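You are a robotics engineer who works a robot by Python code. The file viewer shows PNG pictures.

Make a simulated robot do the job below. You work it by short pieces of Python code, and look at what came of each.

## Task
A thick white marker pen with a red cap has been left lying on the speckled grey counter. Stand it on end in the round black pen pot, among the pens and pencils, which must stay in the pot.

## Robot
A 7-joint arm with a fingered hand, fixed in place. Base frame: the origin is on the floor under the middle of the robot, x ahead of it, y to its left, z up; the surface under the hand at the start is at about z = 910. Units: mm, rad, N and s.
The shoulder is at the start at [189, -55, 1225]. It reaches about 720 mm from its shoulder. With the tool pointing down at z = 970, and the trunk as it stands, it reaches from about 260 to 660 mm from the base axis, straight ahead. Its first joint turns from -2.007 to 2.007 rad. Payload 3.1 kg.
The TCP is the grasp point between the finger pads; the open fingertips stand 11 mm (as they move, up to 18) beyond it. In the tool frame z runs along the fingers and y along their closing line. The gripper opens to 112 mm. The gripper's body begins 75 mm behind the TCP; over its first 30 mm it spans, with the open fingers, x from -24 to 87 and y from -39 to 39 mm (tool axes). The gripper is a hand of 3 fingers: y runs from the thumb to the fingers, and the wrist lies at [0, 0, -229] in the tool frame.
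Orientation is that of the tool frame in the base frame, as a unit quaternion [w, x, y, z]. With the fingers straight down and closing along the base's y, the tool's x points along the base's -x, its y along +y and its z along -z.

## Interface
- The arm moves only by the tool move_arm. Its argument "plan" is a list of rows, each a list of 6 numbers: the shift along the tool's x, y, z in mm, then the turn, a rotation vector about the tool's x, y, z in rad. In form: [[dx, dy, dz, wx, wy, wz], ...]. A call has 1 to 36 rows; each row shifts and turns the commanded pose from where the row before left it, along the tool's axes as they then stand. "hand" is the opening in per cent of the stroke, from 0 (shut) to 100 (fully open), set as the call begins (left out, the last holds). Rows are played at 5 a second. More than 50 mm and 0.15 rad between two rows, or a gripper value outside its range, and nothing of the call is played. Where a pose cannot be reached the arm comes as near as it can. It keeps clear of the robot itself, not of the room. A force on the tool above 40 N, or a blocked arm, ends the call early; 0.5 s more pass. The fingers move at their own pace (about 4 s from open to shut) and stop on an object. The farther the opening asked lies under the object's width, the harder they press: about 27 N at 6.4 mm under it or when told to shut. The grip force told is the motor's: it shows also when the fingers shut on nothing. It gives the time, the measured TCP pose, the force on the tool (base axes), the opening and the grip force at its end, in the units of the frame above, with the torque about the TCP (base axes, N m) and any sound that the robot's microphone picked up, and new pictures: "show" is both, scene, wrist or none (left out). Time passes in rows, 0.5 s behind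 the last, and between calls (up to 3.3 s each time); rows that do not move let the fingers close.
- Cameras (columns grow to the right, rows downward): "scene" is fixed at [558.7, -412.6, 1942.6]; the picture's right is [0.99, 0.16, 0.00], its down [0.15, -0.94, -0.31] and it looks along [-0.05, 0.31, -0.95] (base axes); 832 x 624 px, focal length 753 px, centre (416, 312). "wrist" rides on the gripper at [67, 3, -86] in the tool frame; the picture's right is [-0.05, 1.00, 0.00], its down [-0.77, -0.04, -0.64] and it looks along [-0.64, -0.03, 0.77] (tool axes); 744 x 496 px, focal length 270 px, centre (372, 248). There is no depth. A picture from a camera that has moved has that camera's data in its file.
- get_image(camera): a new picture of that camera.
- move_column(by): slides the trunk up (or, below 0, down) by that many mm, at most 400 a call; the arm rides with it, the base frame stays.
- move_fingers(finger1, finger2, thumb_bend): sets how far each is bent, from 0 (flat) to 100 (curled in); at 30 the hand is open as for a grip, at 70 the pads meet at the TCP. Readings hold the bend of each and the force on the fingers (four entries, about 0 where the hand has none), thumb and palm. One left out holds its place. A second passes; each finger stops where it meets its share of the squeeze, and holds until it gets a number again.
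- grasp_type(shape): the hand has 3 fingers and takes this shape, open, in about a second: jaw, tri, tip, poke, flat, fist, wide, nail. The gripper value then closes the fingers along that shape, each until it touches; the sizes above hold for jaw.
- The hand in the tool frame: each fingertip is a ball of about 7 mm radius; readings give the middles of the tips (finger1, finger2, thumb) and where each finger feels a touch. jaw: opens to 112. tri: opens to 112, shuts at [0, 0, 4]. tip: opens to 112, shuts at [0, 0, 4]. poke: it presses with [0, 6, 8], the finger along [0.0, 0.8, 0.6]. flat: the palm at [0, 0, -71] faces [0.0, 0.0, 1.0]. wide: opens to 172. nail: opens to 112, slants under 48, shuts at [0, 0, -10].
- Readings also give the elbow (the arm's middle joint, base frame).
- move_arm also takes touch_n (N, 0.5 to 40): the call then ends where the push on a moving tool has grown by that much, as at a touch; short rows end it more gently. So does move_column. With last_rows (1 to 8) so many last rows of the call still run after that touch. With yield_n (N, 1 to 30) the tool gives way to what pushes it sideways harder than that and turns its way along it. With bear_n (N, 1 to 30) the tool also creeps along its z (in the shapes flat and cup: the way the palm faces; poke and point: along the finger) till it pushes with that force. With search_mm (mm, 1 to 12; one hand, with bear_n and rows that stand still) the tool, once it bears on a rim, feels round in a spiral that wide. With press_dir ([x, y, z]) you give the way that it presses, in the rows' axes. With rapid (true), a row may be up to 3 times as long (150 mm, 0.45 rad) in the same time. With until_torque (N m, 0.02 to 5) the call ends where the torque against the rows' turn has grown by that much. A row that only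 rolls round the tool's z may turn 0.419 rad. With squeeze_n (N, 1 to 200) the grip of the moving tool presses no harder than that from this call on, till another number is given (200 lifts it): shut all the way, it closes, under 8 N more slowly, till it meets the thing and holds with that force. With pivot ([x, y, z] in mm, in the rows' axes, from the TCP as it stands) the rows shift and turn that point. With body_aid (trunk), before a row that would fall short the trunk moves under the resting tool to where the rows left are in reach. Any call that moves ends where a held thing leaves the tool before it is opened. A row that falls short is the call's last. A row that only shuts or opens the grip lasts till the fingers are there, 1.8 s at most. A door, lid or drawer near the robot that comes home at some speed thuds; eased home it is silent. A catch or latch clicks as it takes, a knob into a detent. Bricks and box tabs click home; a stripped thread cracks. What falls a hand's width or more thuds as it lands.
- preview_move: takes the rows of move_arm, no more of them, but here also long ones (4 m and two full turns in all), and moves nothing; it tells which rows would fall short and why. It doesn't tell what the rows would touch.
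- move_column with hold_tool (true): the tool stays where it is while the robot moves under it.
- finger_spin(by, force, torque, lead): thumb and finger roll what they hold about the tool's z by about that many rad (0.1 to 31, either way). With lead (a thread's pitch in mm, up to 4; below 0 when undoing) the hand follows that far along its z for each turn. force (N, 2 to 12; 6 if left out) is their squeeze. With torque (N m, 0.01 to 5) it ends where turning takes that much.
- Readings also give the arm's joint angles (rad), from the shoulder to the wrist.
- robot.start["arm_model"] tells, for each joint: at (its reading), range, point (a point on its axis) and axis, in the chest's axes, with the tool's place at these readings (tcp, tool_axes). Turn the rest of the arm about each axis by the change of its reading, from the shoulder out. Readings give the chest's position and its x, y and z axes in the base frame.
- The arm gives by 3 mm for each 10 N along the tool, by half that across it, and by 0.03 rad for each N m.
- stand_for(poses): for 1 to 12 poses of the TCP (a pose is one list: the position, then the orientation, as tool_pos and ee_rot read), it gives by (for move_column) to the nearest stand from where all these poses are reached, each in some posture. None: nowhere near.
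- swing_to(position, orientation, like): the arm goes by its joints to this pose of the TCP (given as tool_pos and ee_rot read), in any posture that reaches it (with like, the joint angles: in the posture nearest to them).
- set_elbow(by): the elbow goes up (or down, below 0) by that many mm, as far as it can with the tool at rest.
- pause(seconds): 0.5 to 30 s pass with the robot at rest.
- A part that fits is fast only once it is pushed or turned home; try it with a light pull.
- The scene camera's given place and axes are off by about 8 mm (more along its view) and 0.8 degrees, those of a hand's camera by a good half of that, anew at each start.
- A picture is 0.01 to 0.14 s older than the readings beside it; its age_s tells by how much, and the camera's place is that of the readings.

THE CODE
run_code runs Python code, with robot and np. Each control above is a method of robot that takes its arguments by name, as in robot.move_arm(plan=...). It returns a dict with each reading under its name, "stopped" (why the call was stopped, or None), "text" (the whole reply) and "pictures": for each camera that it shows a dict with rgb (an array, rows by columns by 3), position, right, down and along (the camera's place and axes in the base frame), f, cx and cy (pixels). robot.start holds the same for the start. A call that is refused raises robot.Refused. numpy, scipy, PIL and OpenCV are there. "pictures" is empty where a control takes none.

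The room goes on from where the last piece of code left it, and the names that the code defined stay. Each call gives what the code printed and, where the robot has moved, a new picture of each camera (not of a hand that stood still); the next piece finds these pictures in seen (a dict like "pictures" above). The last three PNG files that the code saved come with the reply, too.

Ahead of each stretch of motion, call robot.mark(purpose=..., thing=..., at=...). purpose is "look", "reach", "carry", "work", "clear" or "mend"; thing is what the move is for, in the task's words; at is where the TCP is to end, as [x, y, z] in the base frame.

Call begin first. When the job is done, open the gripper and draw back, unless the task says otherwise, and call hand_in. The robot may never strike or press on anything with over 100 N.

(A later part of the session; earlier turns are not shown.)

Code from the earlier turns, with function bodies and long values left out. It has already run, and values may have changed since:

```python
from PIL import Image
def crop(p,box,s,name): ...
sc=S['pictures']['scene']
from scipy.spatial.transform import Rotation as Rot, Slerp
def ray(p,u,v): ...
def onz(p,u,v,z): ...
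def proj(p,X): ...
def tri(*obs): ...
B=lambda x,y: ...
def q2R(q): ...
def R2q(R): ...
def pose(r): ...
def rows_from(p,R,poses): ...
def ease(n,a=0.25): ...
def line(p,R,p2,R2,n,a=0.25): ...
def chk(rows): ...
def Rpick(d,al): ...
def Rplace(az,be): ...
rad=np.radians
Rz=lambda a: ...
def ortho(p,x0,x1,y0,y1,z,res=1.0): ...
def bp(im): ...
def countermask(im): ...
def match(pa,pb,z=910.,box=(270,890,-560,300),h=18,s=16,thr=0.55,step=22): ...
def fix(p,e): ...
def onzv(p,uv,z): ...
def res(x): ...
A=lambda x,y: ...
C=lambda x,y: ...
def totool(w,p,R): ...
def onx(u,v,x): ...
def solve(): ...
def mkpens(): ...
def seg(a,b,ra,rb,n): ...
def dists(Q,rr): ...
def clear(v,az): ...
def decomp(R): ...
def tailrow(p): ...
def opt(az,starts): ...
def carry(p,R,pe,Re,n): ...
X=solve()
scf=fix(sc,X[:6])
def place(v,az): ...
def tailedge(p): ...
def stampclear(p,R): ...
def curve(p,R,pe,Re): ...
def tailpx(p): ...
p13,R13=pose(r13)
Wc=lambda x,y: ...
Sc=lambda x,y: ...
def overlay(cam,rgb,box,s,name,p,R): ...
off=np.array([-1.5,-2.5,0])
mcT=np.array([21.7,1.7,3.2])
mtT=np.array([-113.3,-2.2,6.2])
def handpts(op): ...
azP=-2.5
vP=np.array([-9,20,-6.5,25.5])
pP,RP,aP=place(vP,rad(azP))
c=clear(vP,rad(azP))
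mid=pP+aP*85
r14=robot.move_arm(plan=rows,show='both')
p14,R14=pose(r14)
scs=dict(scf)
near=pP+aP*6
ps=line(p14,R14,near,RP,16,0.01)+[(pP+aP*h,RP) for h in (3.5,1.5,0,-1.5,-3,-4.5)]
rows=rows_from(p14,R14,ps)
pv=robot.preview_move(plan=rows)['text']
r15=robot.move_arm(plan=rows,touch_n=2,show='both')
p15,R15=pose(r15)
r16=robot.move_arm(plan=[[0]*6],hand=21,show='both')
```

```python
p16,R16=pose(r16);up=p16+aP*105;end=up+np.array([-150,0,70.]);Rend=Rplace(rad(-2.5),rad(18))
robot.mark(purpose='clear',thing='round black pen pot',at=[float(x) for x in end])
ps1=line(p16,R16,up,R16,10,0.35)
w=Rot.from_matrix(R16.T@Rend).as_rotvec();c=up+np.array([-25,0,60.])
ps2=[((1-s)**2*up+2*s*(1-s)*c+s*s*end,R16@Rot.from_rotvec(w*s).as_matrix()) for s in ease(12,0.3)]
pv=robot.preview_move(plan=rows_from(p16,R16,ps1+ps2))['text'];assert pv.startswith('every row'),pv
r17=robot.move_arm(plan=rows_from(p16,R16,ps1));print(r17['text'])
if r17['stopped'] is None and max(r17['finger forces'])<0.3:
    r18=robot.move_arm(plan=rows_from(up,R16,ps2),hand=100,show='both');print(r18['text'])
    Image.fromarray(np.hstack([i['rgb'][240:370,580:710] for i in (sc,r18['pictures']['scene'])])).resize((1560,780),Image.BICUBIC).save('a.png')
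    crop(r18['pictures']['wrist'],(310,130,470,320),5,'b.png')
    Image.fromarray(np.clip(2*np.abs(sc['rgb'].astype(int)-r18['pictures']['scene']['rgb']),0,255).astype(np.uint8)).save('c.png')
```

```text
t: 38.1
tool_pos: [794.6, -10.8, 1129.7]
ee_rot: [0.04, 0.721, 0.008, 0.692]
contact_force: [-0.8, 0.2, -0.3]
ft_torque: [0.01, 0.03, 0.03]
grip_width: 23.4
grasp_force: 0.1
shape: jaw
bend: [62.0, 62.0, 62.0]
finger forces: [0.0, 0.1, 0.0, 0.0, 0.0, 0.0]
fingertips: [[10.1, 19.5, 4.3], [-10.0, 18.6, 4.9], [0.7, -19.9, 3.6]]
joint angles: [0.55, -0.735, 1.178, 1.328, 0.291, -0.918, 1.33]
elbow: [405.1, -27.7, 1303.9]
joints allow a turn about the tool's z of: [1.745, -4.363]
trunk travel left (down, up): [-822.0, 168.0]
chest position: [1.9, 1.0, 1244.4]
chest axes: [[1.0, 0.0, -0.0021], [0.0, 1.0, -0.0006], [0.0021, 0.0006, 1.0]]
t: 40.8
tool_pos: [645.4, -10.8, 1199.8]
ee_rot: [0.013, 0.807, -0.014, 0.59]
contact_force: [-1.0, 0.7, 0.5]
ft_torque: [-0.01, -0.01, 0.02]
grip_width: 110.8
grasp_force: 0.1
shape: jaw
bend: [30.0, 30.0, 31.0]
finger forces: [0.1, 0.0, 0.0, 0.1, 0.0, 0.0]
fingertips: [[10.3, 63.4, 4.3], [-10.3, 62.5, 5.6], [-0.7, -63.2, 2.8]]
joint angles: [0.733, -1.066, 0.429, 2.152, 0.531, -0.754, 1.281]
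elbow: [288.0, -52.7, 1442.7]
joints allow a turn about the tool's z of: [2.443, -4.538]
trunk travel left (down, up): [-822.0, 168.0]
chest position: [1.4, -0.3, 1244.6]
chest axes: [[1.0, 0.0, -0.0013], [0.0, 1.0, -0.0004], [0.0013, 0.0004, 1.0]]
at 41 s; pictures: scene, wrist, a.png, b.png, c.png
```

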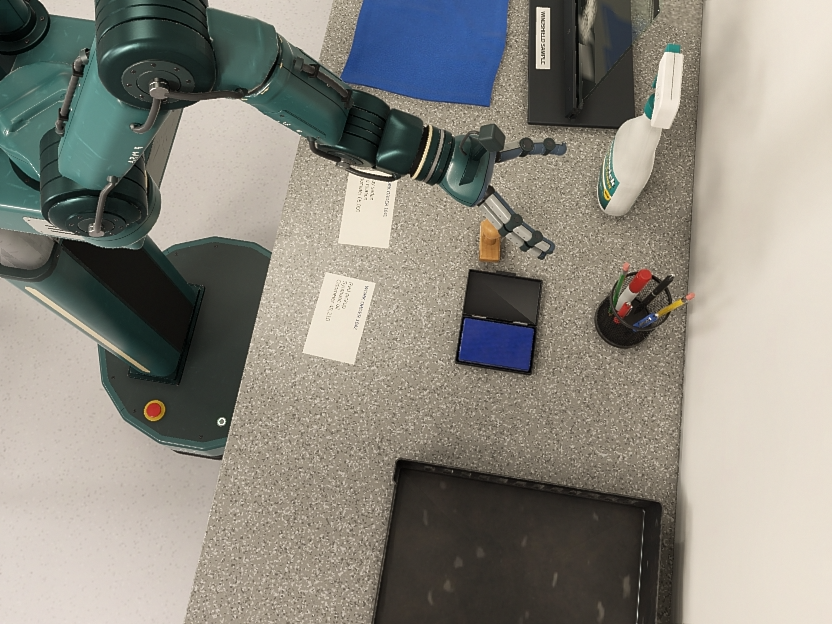

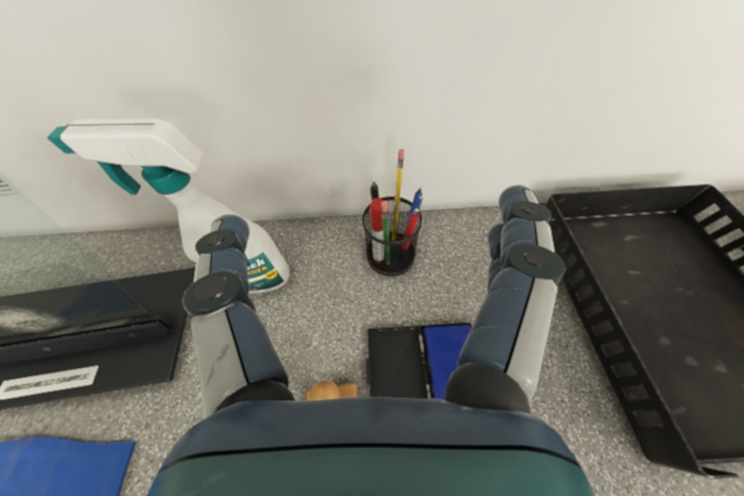

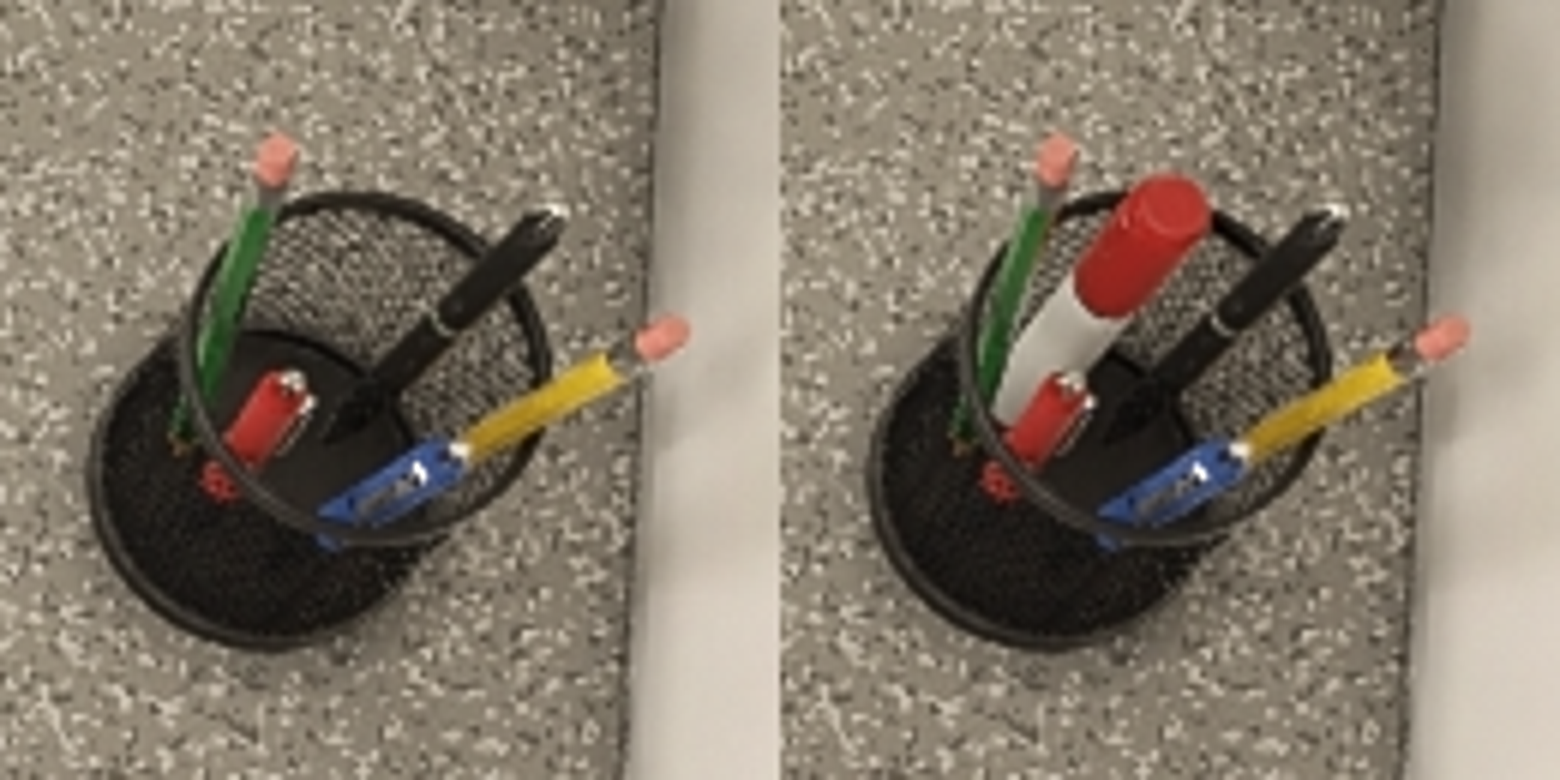

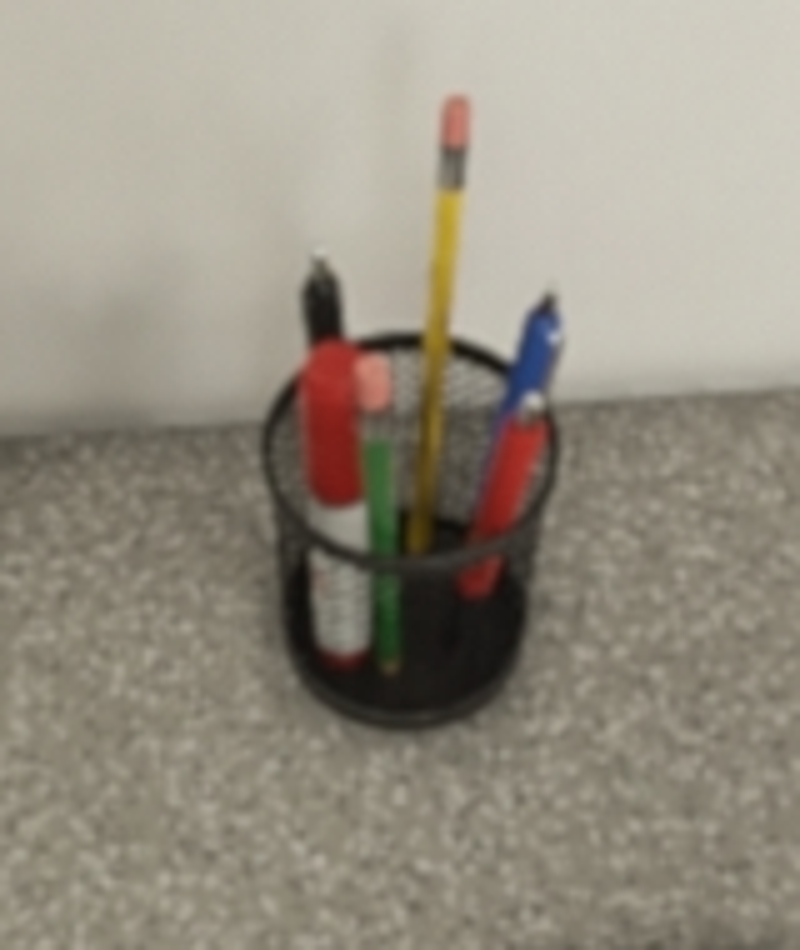

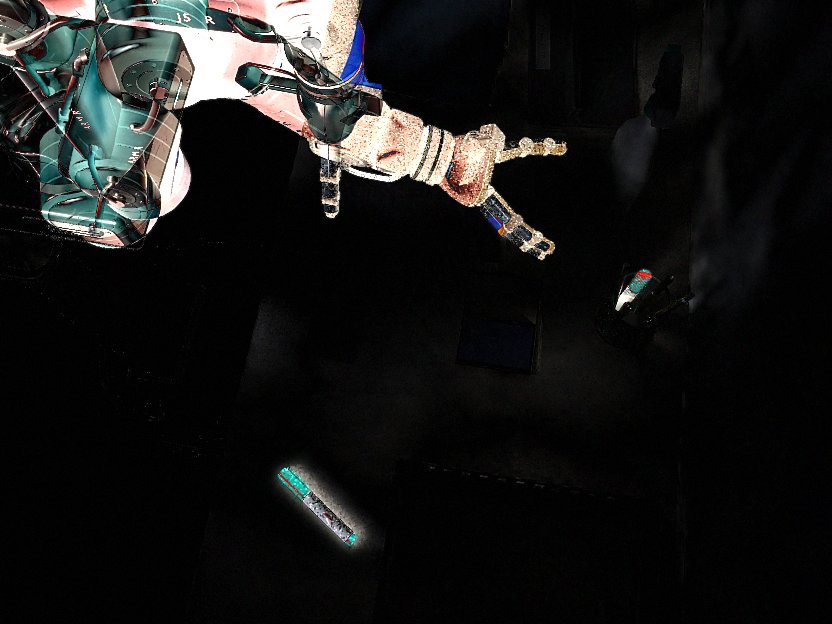

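Request:
hand_in()

```text
Handed in.
```

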